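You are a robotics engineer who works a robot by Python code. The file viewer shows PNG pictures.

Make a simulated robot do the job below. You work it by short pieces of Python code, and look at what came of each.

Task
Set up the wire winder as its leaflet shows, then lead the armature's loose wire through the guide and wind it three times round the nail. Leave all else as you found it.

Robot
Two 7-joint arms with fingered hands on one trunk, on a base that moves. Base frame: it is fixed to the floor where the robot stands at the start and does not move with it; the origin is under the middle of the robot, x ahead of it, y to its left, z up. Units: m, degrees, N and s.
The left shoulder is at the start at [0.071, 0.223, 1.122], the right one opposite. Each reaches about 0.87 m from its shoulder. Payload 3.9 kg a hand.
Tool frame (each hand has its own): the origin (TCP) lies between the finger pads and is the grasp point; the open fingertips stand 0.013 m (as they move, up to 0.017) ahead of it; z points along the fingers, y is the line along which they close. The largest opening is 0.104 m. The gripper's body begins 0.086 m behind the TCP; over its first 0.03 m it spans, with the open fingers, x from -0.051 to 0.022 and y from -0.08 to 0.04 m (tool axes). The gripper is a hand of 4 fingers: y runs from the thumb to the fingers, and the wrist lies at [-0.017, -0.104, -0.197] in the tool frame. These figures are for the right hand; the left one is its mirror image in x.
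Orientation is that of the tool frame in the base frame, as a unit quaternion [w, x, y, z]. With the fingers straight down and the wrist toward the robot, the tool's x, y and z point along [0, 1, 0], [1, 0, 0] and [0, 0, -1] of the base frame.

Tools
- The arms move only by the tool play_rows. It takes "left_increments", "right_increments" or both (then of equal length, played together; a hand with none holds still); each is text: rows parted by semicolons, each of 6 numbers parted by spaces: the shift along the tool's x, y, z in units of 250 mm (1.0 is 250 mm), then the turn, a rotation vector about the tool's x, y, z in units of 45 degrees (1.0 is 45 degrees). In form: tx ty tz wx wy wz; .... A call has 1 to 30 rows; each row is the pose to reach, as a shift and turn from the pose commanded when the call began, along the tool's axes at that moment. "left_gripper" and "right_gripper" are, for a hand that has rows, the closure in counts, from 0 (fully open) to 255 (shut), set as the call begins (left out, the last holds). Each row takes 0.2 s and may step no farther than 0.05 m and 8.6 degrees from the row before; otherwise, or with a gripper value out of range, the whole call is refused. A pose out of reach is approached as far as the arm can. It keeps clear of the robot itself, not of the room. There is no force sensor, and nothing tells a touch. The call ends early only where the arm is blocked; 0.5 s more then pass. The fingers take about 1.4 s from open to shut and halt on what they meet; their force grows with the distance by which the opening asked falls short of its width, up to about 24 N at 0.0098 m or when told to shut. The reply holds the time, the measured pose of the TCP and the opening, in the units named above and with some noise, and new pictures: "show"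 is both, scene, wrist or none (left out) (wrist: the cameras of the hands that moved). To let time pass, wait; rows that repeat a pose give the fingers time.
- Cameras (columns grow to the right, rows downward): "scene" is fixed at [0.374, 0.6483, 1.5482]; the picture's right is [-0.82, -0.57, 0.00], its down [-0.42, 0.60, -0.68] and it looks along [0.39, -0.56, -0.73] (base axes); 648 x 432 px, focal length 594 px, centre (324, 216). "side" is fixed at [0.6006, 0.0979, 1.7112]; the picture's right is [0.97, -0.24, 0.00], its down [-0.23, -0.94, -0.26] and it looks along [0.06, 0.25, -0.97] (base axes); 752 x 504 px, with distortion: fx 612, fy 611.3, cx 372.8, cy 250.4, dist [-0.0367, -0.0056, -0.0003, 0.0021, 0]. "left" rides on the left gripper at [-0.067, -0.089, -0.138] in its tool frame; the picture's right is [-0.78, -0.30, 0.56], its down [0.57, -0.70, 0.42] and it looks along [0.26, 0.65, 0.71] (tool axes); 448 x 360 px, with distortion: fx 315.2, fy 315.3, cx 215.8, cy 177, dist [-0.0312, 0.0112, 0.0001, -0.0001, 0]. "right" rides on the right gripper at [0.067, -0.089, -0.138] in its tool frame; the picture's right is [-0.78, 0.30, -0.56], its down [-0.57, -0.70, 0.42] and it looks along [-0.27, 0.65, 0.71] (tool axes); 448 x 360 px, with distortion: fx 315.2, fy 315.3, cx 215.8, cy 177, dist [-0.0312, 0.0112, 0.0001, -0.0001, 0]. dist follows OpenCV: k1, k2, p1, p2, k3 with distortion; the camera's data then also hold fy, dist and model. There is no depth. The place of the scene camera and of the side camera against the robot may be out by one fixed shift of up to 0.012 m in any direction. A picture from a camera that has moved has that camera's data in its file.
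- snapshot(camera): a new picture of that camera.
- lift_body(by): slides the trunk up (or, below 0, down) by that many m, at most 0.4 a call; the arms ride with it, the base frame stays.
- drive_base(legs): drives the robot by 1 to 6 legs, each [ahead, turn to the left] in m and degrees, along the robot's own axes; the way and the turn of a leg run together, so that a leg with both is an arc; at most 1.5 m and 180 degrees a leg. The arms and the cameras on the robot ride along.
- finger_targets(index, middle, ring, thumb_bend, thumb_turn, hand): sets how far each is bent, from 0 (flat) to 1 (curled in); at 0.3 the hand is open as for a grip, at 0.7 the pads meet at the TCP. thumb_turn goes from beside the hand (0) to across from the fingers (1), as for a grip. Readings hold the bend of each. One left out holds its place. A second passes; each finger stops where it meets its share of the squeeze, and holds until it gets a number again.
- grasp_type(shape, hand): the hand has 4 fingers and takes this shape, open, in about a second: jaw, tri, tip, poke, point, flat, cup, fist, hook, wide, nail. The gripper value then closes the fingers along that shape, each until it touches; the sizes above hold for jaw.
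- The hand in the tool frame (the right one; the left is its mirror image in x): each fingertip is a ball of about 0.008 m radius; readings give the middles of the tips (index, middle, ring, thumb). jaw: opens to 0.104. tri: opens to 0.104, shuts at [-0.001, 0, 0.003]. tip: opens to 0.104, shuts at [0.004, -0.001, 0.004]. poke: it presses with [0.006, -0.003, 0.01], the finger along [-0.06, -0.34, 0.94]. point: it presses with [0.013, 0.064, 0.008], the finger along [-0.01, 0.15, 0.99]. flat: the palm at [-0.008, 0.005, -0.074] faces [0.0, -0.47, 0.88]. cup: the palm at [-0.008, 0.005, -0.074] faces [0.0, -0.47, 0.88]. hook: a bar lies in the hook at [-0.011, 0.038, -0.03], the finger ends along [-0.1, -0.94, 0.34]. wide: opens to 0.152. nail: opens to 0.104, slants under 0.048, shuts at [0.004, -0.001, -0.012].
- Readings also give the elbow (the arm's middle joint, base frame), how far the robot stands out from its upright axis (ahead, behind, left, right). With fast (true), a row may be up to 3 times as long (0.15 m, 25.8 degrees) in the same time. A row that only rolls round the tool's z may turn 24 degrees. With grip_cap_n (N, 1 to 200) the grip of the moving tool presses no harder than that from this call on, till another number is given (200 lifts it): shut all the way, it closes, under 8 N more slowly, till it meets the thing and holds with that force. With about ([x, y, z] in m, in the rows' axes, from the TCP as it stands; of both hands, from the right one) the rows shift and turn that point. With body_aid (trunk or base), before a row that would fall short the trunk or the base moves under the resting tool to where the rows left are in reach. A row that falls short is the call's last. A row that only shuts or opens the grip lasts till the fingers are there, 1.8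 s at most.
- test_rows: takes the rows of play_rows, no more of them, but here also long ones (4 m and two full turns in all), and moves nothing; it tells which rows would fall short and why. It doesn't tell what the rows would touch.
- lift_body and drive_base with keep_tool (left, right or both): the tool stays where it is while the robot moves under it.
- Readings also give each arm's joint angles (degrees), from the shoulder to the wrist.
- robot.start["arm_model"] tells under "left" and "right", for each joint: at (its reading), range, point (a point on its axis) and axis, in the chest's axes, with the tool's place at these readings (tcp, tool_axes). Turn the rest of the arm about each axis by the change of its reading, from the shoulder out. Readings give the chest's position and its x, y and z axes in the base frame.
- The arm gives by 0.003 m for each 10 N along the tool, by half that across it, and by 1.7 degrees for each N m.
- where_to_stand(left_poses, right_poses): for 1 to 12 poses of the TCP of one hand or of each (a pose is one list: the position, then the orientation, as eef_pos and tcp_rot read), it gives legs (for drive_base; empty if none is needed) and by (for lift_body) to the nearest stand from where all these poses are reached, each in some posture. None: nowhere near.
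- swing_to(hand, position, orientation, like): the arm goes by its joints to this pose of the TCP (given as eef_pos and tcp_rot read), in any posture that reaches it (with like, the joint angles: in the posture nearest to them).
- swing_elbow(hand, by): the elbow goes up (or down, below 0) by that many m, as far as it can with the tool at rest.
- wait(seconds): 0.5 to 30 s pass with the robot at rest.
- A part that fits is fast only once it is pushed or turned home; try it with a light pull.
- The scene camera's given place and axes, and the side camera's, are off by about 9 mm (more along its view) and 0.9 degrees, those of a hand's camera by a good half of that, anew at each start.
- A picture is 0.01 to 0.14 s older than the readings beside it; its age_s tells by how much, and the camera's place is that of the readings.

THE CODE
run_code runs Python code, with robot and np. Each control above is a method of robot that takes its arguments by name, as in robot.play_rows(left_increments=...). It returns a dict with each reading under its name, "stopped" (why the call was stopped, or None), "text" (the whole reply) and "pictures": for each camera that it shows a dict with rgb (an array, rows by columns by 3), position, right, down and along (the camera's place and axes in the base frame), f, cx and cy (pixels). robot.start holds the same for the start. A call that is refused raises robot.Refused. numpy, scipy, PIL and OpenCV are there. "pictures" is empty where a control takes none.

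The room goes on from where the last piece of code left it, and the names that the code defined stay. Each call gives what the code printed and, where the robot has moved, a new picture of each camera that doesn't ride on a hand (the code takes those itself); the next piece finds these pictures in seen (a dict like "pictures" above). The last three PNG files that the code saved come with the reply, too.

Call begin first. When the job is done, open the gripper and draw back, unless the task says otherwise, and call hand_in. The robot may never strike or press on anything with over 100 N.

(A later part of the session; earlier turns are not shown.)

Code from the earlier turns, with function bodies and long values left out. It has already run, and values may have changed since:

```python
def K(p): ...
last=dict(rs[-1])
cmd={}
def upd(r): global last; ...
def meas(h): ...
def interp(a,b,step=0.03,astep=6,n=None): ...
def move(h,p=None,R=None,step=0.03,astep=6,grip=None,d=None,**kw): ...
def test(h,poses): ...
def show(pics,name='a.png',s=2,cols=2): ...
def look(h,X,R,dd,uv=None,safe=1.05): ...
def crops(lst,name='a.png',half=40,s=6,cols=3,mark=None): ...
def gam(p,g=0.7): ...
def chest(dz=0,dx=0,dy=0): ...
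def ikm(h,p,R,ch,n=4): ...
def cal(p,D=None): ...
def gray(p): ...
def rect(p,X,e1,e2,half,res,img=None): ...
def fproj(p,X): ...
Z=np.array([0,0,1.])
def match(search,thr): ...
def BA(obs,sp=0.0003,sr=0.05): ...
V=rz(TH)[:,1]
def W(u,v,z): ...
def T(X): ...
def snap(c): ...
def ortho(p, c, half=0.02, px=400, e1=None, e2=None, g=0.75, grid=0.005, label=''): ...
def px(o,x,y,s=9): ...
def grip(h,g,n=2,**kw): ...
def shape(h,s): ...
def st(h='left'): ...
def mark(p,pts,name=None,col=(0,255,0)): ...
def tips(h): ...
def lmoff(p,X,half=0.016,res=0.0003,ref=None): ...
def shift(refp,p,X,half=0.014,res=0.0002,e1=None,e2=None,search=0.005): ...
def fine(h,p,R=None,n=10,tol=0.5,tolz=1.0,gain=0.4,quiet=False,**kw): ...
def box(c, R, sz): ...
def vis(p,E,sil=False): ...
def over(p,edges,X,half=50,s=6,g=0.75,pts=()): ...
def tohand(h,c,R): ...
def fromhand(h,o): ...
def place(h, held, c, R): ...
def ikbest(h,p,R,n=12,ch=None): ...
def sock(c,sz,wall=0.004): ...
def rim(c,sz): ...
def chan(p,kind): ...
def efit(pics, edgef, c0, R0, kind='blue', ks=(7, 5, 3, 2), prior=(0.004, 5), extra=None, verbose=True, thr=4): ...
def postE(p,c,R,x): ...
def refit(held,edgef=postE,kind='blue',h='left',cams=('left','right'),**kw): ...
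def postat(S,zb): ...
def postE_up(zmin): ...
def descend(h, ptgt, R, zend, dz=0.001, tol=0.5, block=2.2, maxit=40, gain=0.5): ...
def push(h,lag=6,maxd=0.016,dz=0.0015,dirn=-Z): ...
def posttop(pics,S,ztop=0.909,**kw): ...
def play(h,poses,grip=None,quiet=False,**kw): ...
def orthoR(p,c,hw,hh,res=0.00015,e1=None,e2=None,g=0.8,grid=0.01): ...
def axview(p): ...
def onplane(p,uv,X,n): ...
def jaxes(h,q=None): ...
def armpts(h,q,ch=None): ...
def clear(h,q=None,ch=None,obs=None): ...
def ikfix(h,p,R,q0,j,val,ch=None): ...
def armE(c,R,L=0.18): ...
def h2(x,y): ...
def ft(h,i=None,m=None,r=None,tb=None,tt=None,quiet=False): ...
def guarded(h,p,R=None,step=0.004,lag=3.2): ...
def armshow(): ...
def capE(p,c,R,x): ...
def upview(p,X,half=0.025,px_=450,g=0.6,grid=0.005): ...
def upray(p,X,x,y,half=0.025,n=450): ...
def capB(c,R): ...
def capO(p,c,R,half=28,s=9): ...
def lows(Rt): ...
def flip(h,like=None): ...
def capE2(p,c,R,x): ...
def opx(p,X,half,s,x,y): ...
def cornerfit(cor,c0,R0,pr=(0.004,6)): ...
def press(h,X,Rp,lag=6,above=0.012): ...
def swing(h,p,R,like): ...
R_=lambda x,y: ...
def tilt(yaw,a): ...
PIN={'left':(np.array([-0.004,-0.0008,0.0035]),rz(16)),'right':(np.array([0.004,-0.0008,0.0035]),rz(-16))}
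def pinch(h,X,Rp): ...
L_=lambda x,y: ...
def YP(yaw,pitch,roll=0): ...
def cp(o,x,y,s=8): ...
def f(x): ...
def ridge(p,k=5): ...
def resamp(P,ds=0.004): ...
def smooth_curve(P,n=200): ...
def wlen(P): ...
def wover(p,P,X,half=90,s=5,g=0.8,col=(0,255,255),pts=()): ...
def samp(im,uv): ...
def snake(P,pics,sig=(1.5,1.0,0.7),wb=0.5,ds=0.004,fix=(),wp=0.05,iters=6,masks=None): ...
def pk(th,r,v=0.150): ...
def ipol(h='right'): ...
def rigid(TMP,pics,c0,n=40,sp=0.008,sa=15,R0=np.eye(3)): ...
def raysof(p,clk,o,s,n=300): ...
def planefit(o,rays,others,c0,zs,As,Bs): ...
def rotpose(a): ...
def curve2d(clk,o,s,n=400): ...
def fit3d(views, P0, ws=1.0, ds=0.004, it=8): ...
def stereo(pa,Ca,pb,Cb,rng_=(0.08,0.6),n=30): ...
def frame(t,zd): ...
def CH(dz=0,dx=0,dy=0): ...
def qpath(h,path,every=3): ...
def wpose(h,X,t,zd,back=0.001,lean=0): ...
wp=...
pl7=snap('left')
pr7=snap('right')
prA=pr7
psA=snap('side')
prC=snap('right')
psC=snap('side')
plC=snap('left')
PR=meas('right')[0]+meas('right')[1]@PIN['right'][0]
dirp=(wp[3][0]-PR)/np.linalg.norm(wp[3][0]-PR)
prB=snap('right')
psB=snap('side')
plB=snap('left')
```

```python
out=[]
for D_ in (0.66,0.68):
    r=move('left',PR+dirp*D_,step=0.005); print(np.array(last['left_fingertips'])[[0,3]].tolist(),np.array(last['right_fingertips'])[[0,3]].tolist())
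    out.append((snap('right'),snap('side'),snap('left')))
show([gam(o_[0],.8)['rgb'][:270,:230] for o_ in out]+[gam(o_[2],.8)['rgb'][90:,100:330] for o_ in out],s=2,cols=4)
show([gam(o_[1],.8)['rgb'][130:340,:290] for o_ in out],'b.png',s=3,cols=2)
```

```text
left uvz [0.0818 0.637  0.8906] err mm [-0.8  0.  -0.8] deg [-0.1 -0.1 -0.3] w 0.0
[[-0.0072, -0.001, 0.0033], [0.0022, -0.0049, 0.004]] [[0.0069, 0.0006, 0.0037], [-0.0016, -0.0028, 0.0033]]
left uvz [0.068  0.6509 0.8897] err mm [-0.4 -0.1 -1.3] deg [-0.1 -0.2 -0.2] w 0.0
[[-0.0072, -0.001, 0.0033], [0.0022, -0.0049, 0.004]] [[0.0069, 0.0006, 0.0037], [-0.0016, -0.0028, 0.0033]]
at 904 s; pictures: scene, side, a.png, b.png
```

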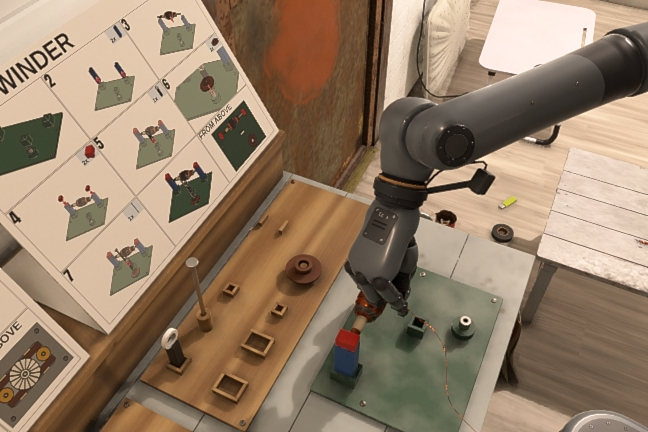

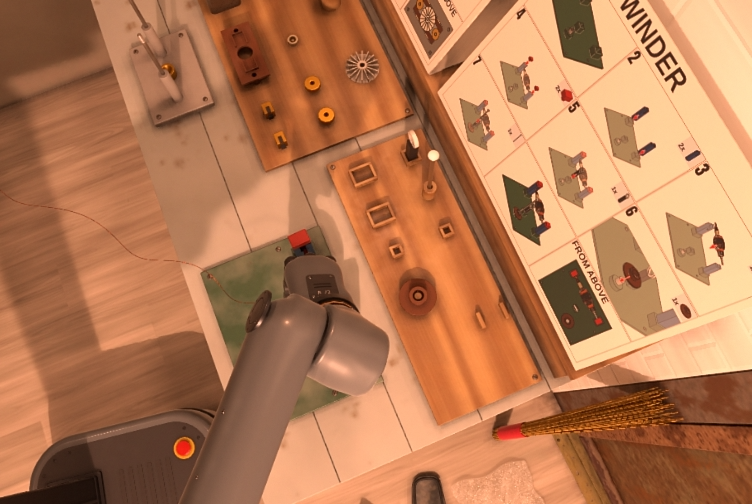

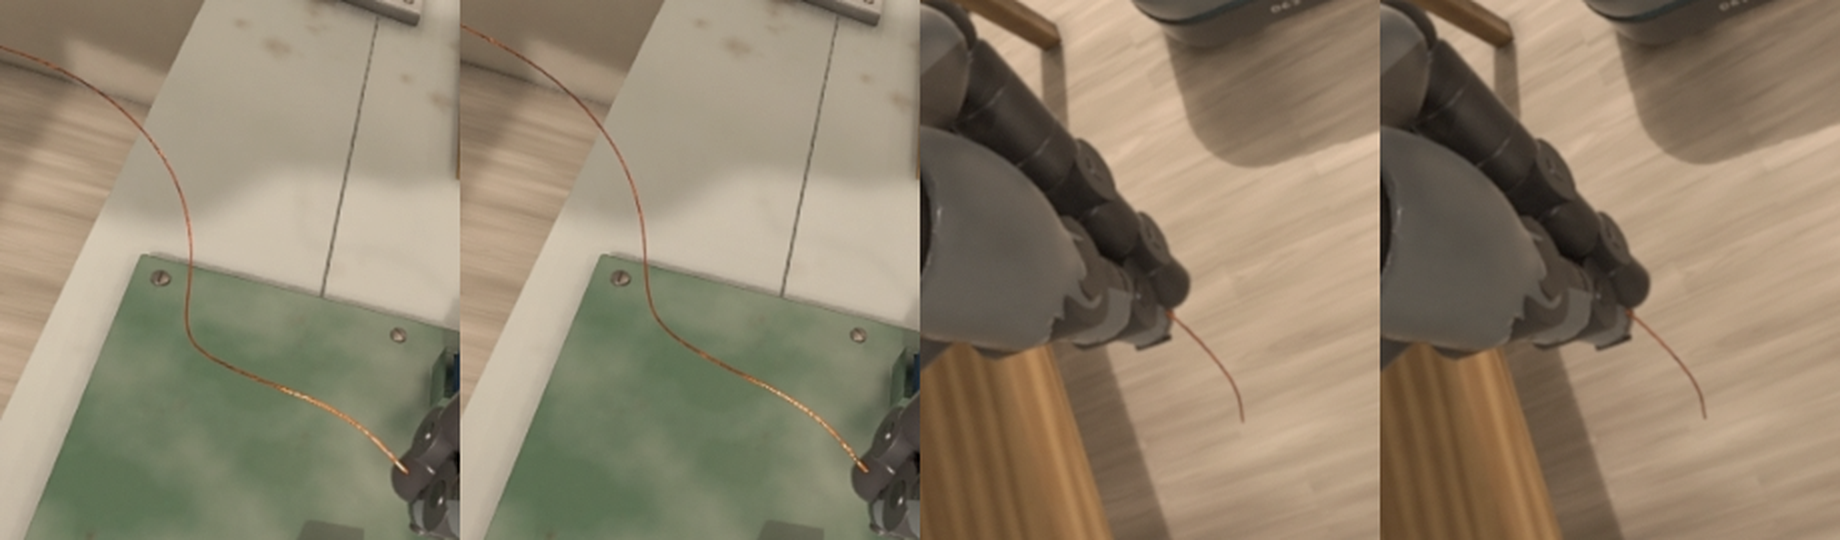

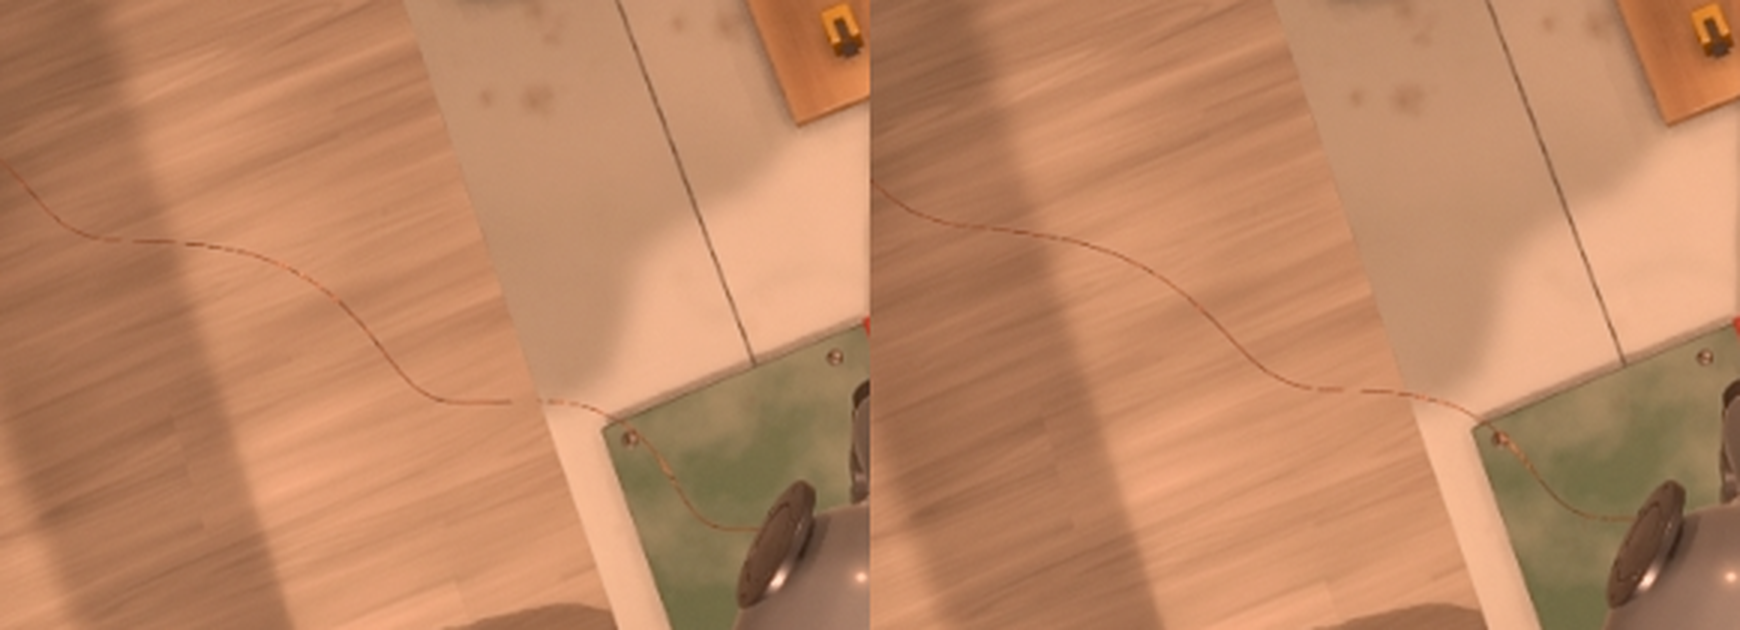

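```python
out=[]
for D_ in (0.695,0.707):
    r=move('left',PR+dirp*D_,step=0.004); print(np.array(last['left_fingertips'])[[0,3]].tolist(),np.array(last['right_fingertips'])[[0,3]].tolist())
    out.append((snap('right'),snap('side'),snap('left')))
show([gam(o_[0],.8)['rgb'][:270,:230] for o_ in out]+[gam(o_[2],.8)['rgb'][90:,100:330] for o_ in out],s=2,cols=4)
show([gam(o_[1],.8)['rgb'][130:340,:290] for o_ in out],'b.png',s=3,cols=2)
```

```text
left uvz [0.0579 0.6606 0.8896] err mm [ 0.1 -1.  -1.1] deg [-0.1 -0.1 -0.3] w 0.0
[[-0.0072, -0.001, 0.0033], [0.0022, -0.0049, 0.004]] [[0.0069, 0.0006, 0.0037], [-0.0016, -0.0028, 0.0033]]
left uvz [0.0492 0.6702 0.8903] err mm [-0.1  0.1 -0.1] deg [-0.  -0.2 -0.2] w 0.0
[[-0.0072, -0.001, 0.0033], [0.0022, -0.0049, 0.004]] [[0.0069, 0.0006, 0.0037], [-0.0016, -0.0028, 0.0033]]
at 906 s; pictures: scene, side, a.png, b.png
```

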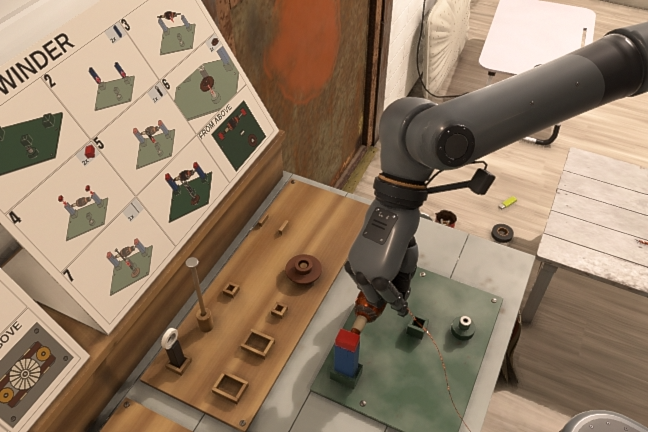

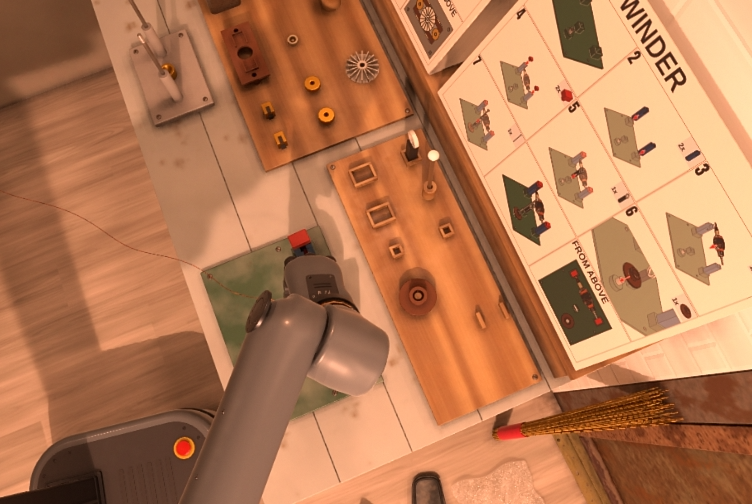

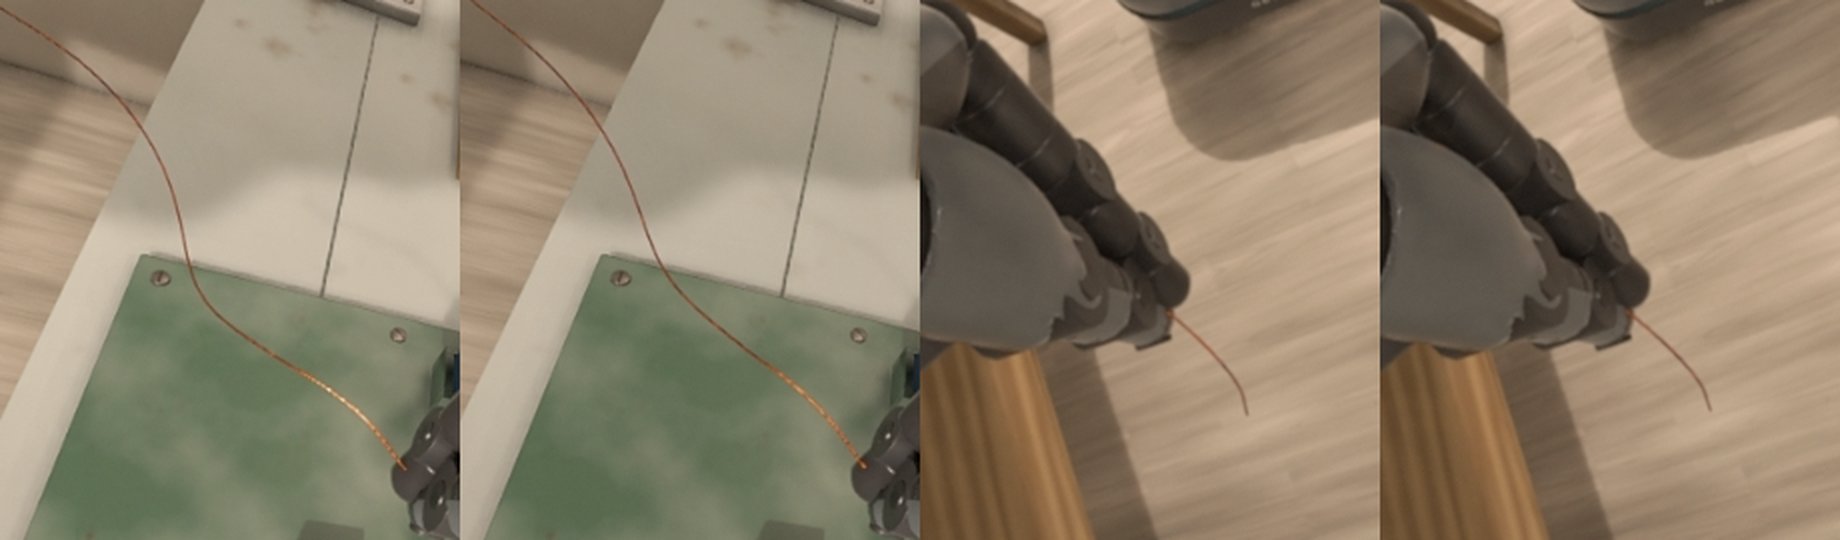

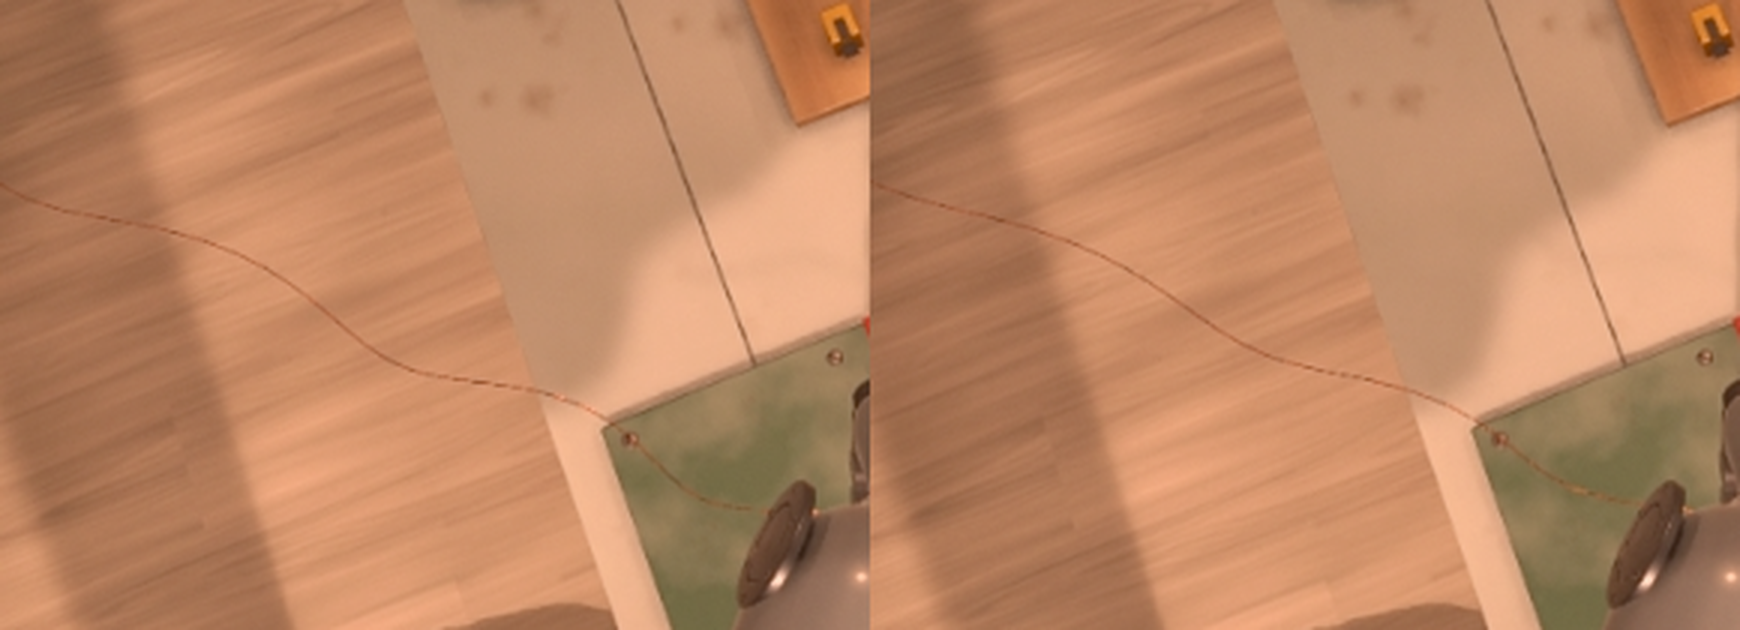

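```python
move('left',PR+dirp*0.675,step=0.008)
def azp(az,D,z,c=(0.553,0.17)): return W(c[0]+D*np.cos(np.radians(az)),c[1]+D*np.sin(np.radians(az)),z)
path=[cmd['left']]
for az in (128,121,116): path+=interp(path[-1],(azp(az,0.672,0.89),YP(-80-(135-az)*0.5,-25)),0.02,4)
qpath('left',path); r=test('left',path[1:])
```

```text
left uvz [0.0728 0.648  0.8885] err mm [ 0.9  0.5 -2.6] deg [ 0.2 -0.1 -0.3] w 0.0
0 [ -58.   33.   54.  101.   78.  -94. -121.] 0.0 0.297
3 [ -53.   40.   52.   95.   76.  -94. -121.] 0.0 0.259
6 [ -47.   47.   48.   86.   76.  -93. -123.] 0.0 0.221
9 [ -39.   55.   44.   74.   76.  -93. -126.] 0.0 0.184
12 [ -25.   63.   35.   58.   75.  -93. -132.] 0.0 0.143
13 [ -18.   66.   30.   50.   74.  -93. -135.] 0.0 0.13
every row is in reach
left fingertips at the last pose, as now bent (base frame): [[0.137, 0.804, 0.887], [0.159, 0.783, 0.941], [0.178, 0.785, 0.95], [0.146, 0.81, 0.887]]
at 908 s; pictures: scene, side
```

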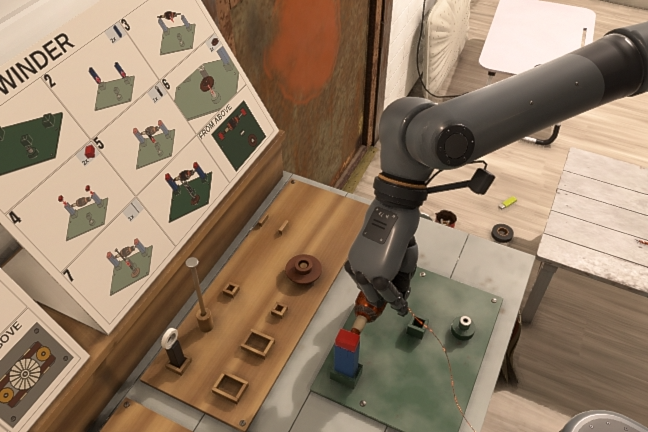

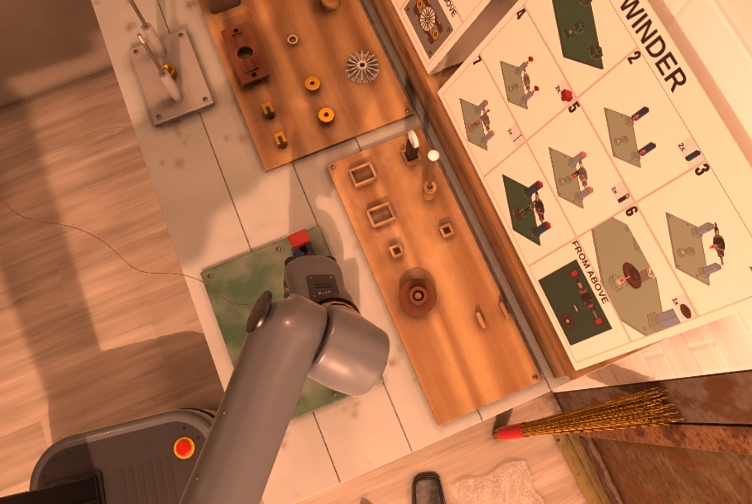

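```python
play('left',path[1:]); print(last['left_joint angles'])
play('right',[rotpose(a) for a in np.arange(55,7.4,-2.5)]); print(last['right_joint angles'])
PR=meas('right')[0]+meas('right')[1]@PIN['right'][0]; print(T(PR),np.linalg.norm(PR-meas('left')[0]))
move('left',azp(116,0.69,0.865),step=0.006)
prB=snap('right'); plB=snap('left')
show([gam(prB,.8),gam(plB,.8)],s=2)
```

```text
left uvz [0.2577 0.7739 0.8896] err mm [-0.7 -0.1 -0.4] deg [-0.1 -0.   0.2] w 0.0
[-18.8, 66.0, 30.5, 50.4, 74.7, -92.6, -135.0]
right uvz [0.5516 0.1711 0.8721] err mm [ 1.7  1.2 -2.5] deg [-0.6  0.3  0. ] w 0.0
[54.2, 8.5, -86.6, 76.1, 3.1, -32.2, 25.3]
[0.5502 0.1714 0.8669] 0.6698242987356329
left uvz [0.2504 0.7901 0.8642] err mm [-0.1 -0.  -0.8] deg [-0.1 -0.1  0.2] w 0.0
at 917 s; pictures: scene, side, a.png
```

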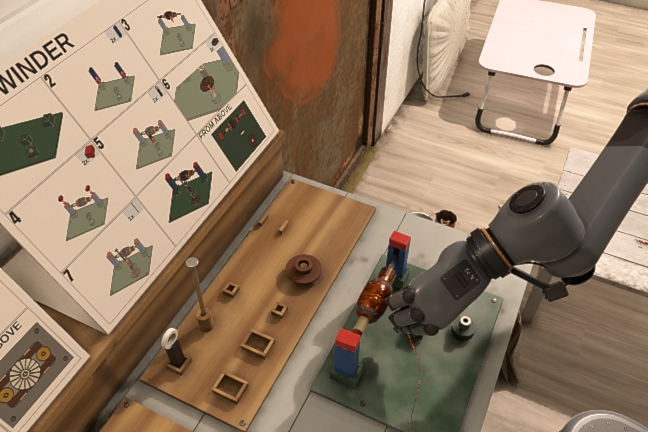

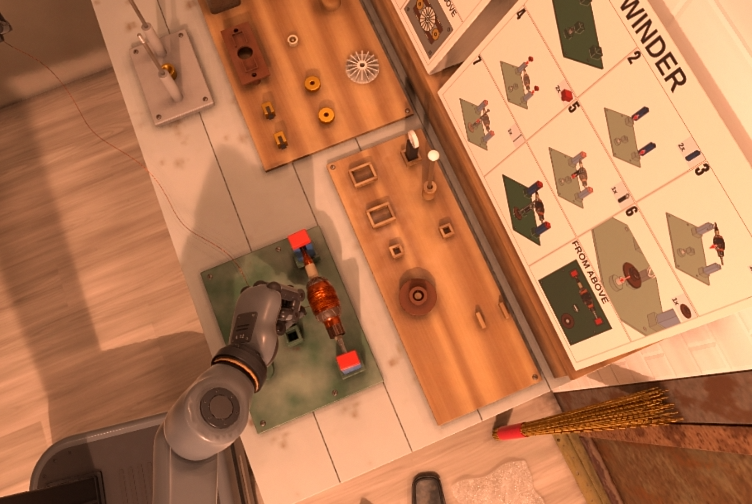

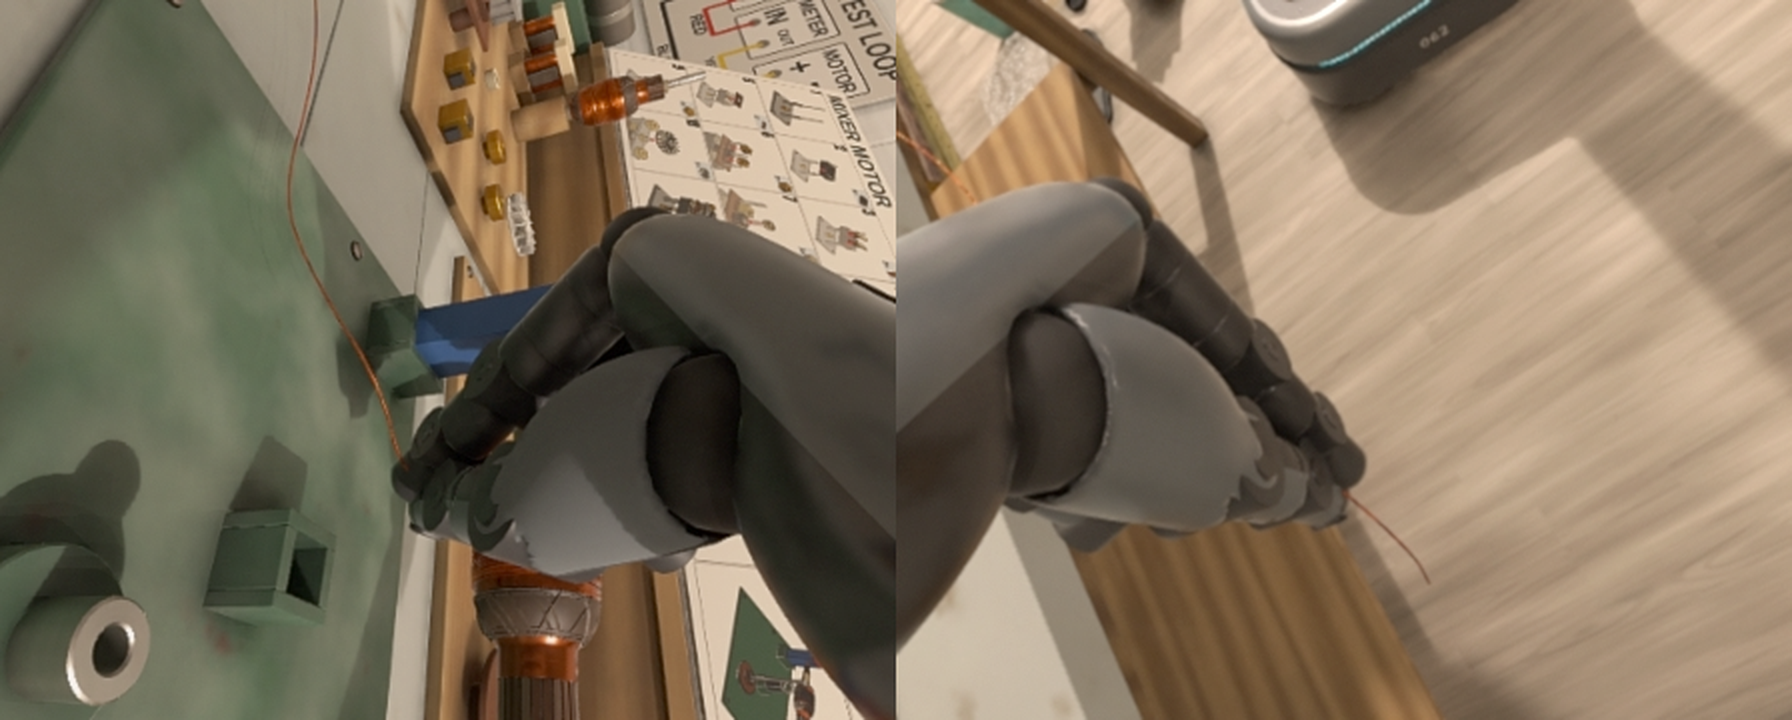

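```python
wp=[(W(0.15,0.66,0.865),YP(-65,-15)),(W(0.19,0.50,0.865),YP(-30,-5)),(W(0.28,0.37,0.875),YP(0,0)),(W(0.37,0.27,0.90),YP(10,5))]
path=[cmd['left']]
for w_ in wp: path+=interp(path[-1],w_,0.035,7)
qpath('left',path,2); r=test('left',path[1:31])
```

```text
0 [  -5.   68.   21.   30.   73.  -89. -146.] 0.0 0.115
2 [ -30.   57.   40.   63.   77.  -93. -125.] 0.0 0.16
4 [ -41.   46.   48.   80.   79.  -95. -112.] 0.0 0.209
6 [-46.  36.  52.  93.  81. -94. -99.] 0.0 0.24
8 [-47.  27.  53. 106.  80. -90. -85.] 0.0 0.248
10 [-49.  17.  52. 118.  77. -86. -72.] 0.0 0.25
12 [-49.   7.  48. 129.  69. -80. -58.] 0.0 0.24
14 [-48.  -3.  39. 139.  54. -75. -44.] 0.0 0.228
16 [-63.  20.  15. 141.  36. -45.  -3.] 15.1 0.218
18 [-63.  48.  -2. 141.  -6. -39.  56.] 9.3 0.226
20 [-48.  96. -19. 141. -21. -51. 117.] 5.6 0.216
every row is in reach
left fingertips at the last pose, as now bent (base frame): [[0.33, 0.314, 0.896], [0.318, 0.329, 0.956], [0.309, 0.346, 0.964], [0.323, 0.322, 0.895]]
at 917 s; pictures: scene, side
```

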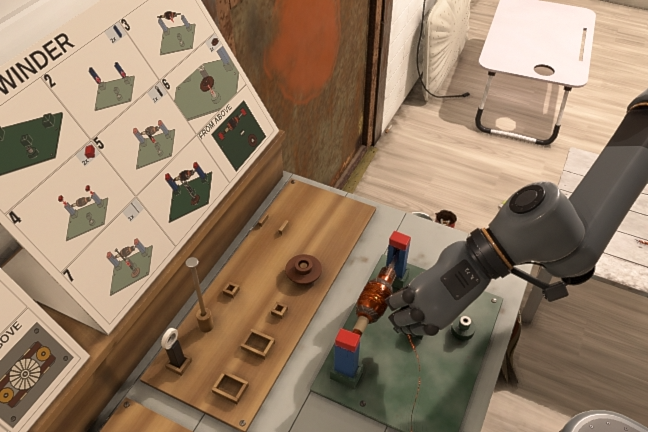

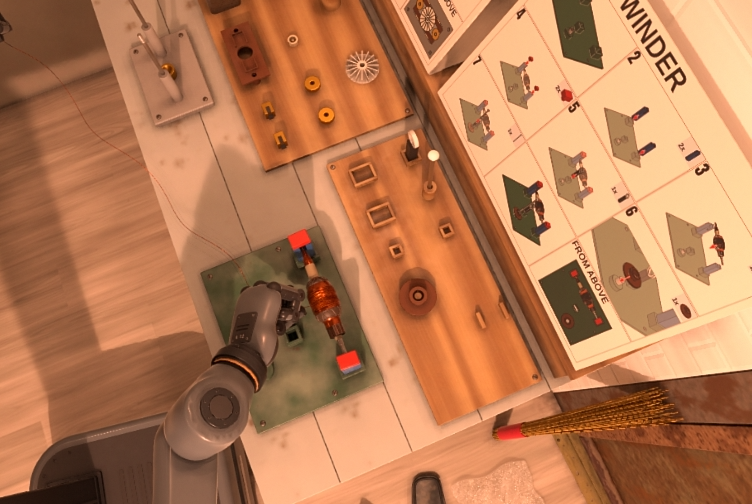

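```python
move('left',*wp[0],step=0.015,astep=3)
r=upd(robot.lift_body(by=0.06,keep_tool='both')); print(r['stopped'],last['chest position'],last['left_joint angles'],last['right_joint angles'])
move('left',*wp[1],step=0.015,astep=3); print(last['left_joint angles'])
prB=snap('right'); plB=snap('left')
show([gam(prB,.8),gam(plB,.8)],s=2)
```

```text
left uvz [0.1508 0.6612 0.8641] err mm [ 0.8  1.2 -0.9] deg [-0.   0.3  0.2] w 0.0
None [0.0013, 0.0001, 1.3255] [-40.4, 40.5, 44.5, 79.1, 77.9, -89.0, -111.1] [48.0, 3.1, -86.6, 63.2, -5.6, -24.4, 27.8]
left uvz [0.1901 0.5001 0.8637] err mm [ 0.1  0.1 -1.3] deg [-0.1  0.2 -0.1] w 0.0
[-48.2, 12.1, 44.1, 115.5, 71.8, -76.5, -70.5]
at 924 s; pictures: scene, side, a.png
```

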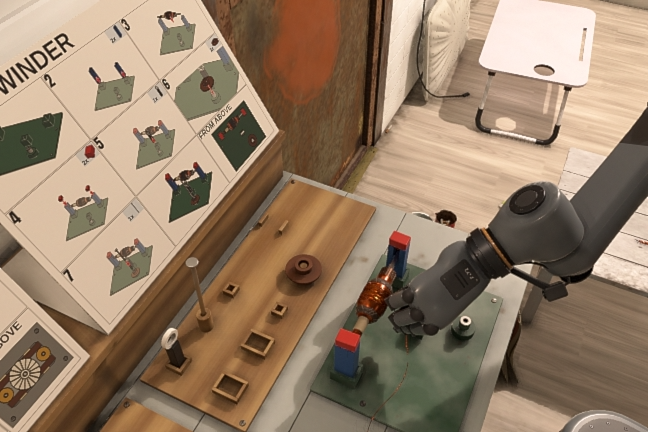

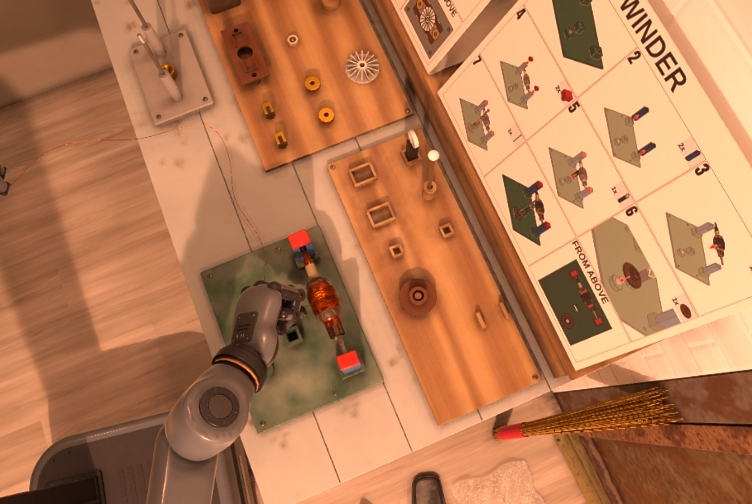

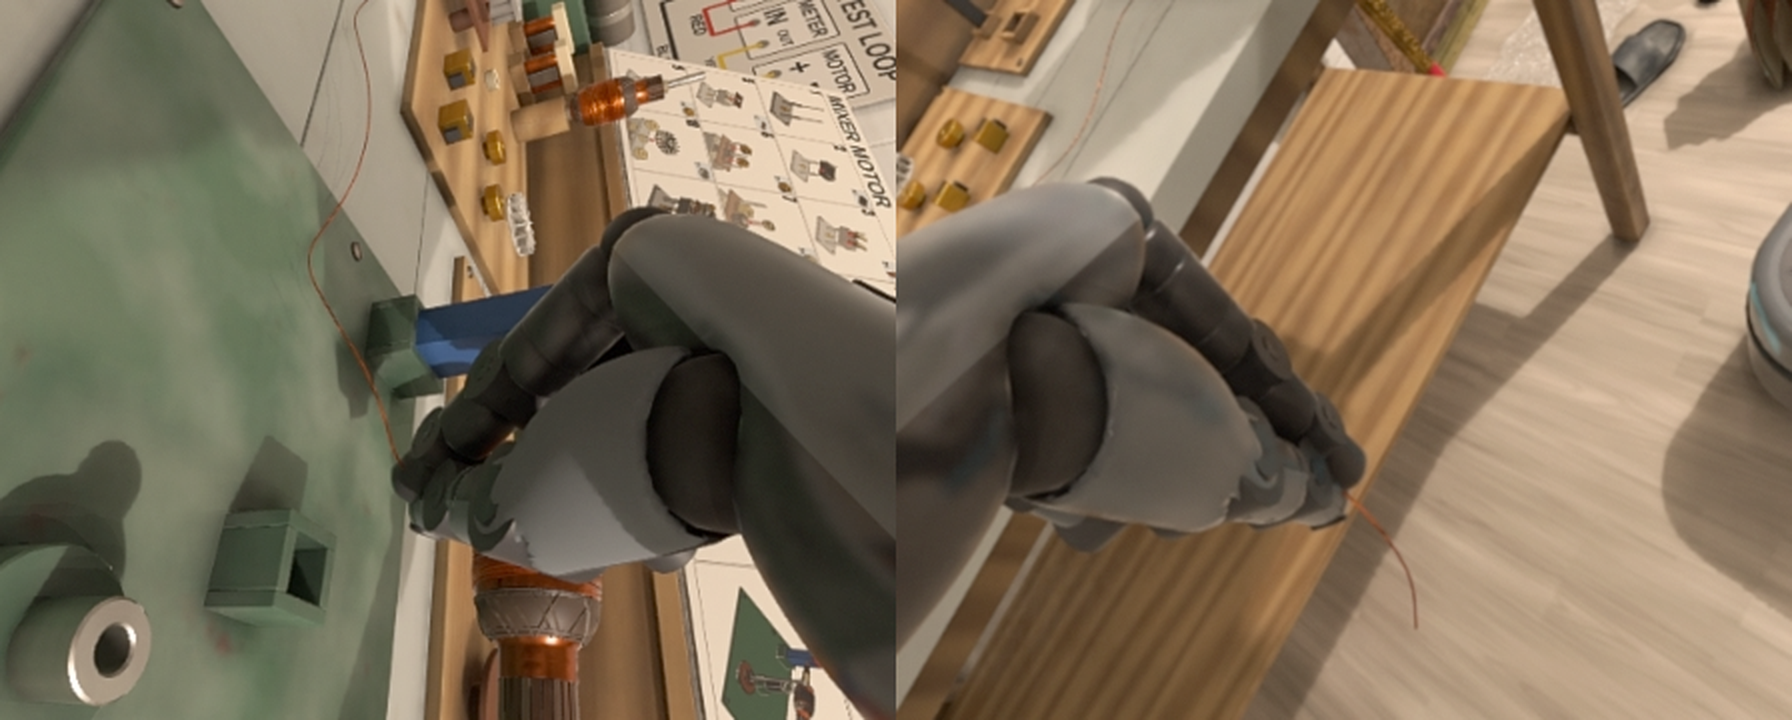

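```python
wp2=[(W(0.205,0.37,0.865),YP(-10,-5)),(W(0.27,0.26,0.865),YP(5,-5)),(W(0.36,0.19,0.875),YP(10,0))]
for w_ in wp2:
    r=move('left',*w_,step=0.015,astep=3); print(last['left_joint angles'])
    if r['stopped']: break
prB=snap('right'); plB=snap('left')
show([gam(prB,.8),gam(plB,.8)],s=2)
```

```text
left uvz [0.2054 0.3691 0.8648] err mm [ 0.4 -0.9 -0.2] deg [-0.1 -0.1  0.1] w 0.0
[-63.0, -1.6, 18.8, 136.7, 45.0, -55.2, -40.7]
left uvz [0.2712 0.2587 0.8641] err mm [ 1.2 -1.3 -0.9] deg [0.2 0.1 0.1] w 0.0
[-60.9, 1.3, -11.4, 136.9, -4.8, -47.0, 7.5]
left uvz [0.3611 0.1898 0.8745] err mm [ 1.1 -0.2 -0.5] deg [-0.1 -0.1  0.2] w 0.0
[-42.0, 13.9, -24.3, 128.6, -26.1, -55.8, 42.8]
at 931 s; pictures: scene, side, a.png
```

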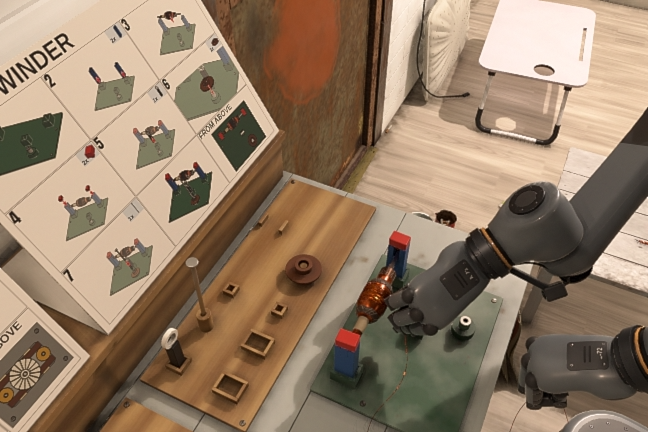

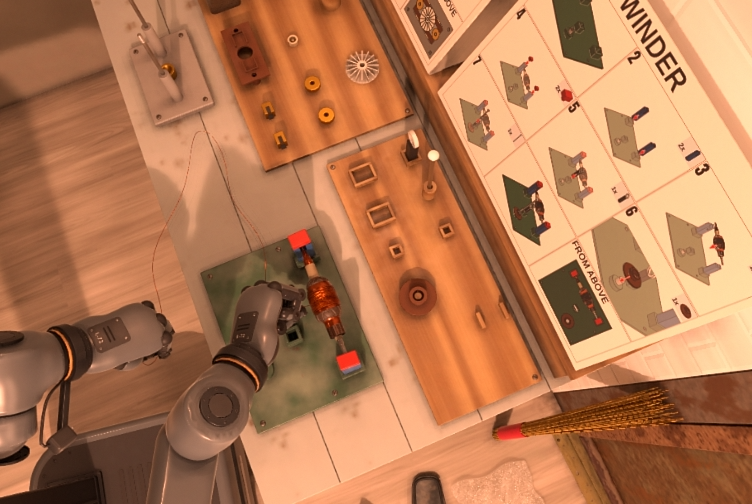

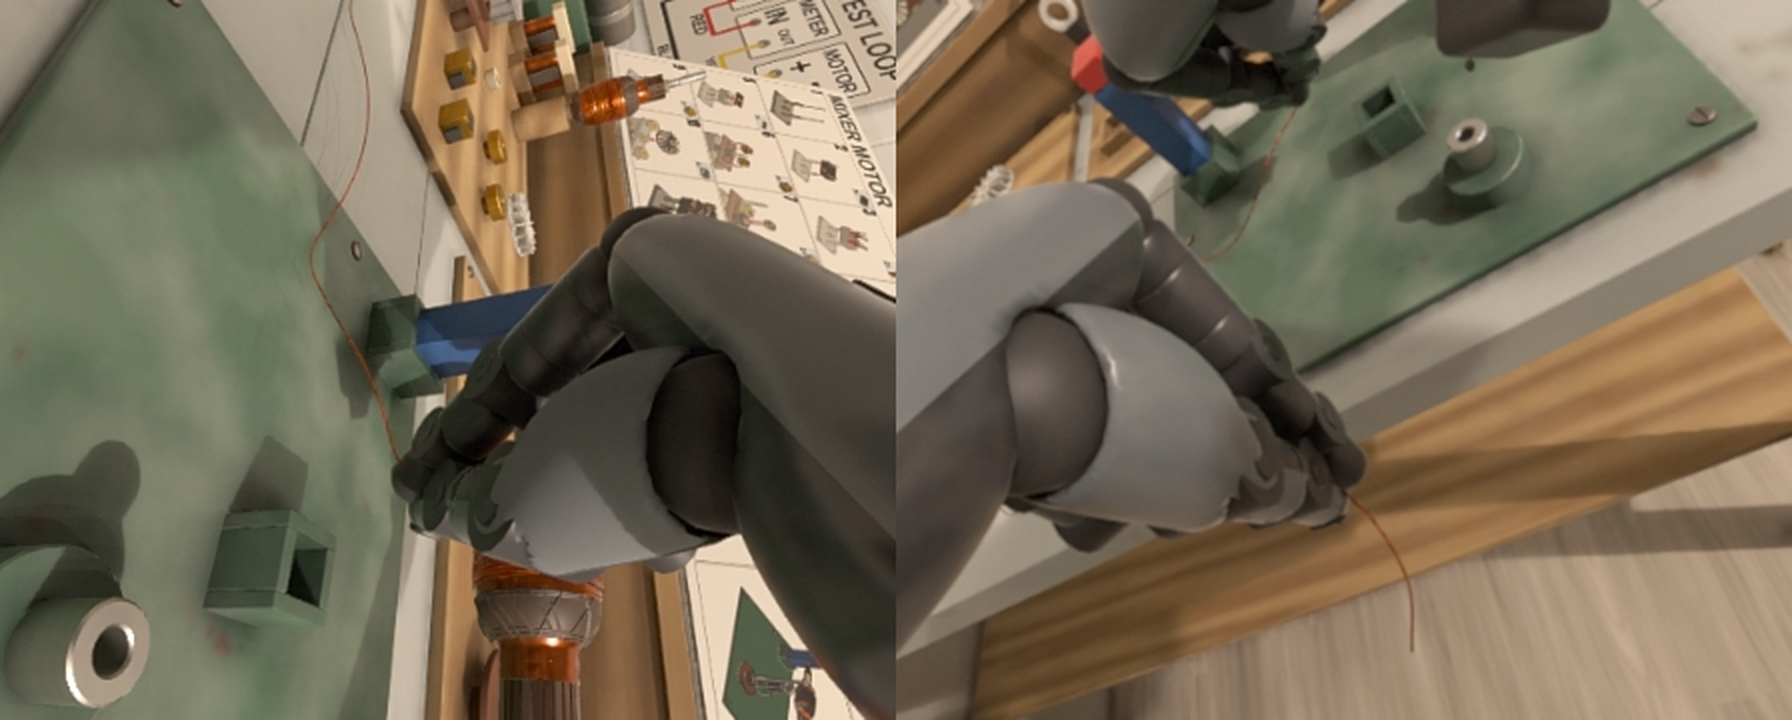

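```python
grip('right',215); grip('right',185)
Rr=cmd['right'][1]
move('right',d=-Rr[:,2]*0.02+Z*0.012,step=0.006); move('right',d=-Rr[:,2]*0.02+Z*0.05-V*0.02,step=0.015)
prB=snap('right'); plB=snap('left')
move('right',W(0.52,0.03,0.99),YP(60,25))
prC=snap('right')
show([gam(prB,.8),gam(prC,.8)],s=2)
```

```text
right uvz [0.5392 0.1703 0.9   ] err mm [ 0.7  0.6 -3. ] deg [-0.6  0.3  0.2] w 0.0286
right uvz [0.5292 0.1499 0.9659] err mm [ 2.1  0.3 -3.6] deg [-0.6  0.3  0.2] w 0.0286
right uvz [0.5215 0.0306 0.9872] err mm [ 1.5  0.6 -2.8] deg [0.  0.2 0. ] w 0.0286
at 938 s; pictures: scene, side, a.png
```

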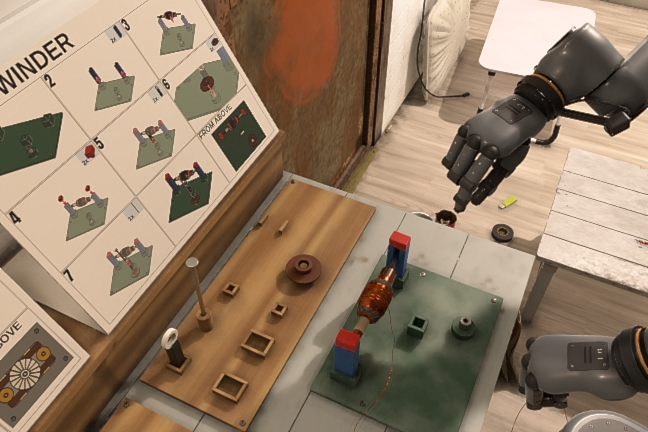

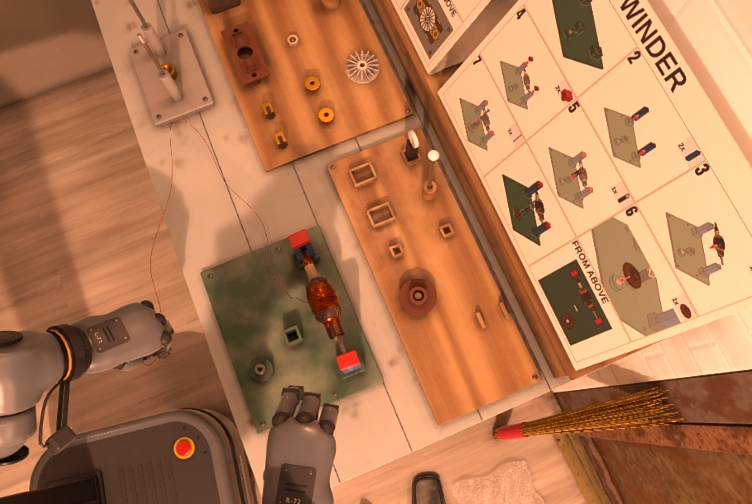

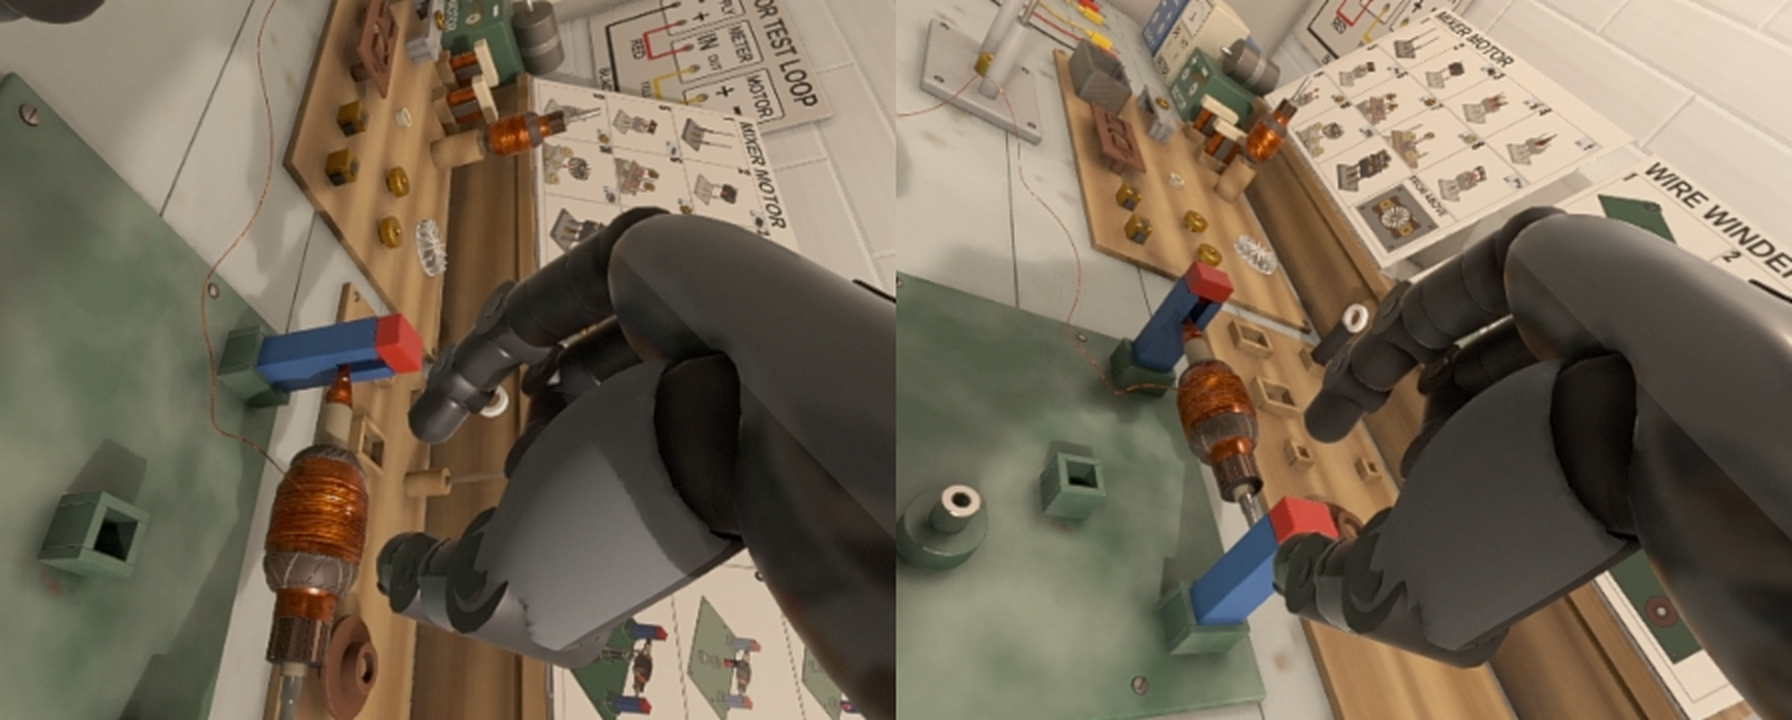

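```python
move('left',W(0.41,0.15,0.875),YP(10,0),step=0.01)
move('left',W(0.47,0.15,0.885),YP(15,0),step=0.01)
psA=snap('side')
move('left',W(0.40,0.145,0.86),YP(5,0),step=0.01); print(last['left_joint angles'])
prC=snap('right'); plB=snap('left')
show([gam(psA,.8)['rgb'][80:440,60:400],gam(plB,.8)],s=2)
```

```text
left uvz [0.4127 0.1494 0.8748] err mm [ 2.7 -0.6 -0.2] deg [-0.1 -0.1  0.2] w 0.0
left uvz [0.4728 0.1489 0.8847] err mm [ 2.8 -1.1 -0.3] deg [-0.1  0.2  0.1] w 0.0
left uvz [0.4021 0.1432 0.8585] err mm [ 2.1 -1.8 -1.5] deg [ 0.2 -0.   0.2] w 0.0
[-29.2, 18.7, -30.0, 121.3, -24.3, -59.9, 47.9]
at 944 s; pictures: scene, side, a.png
```

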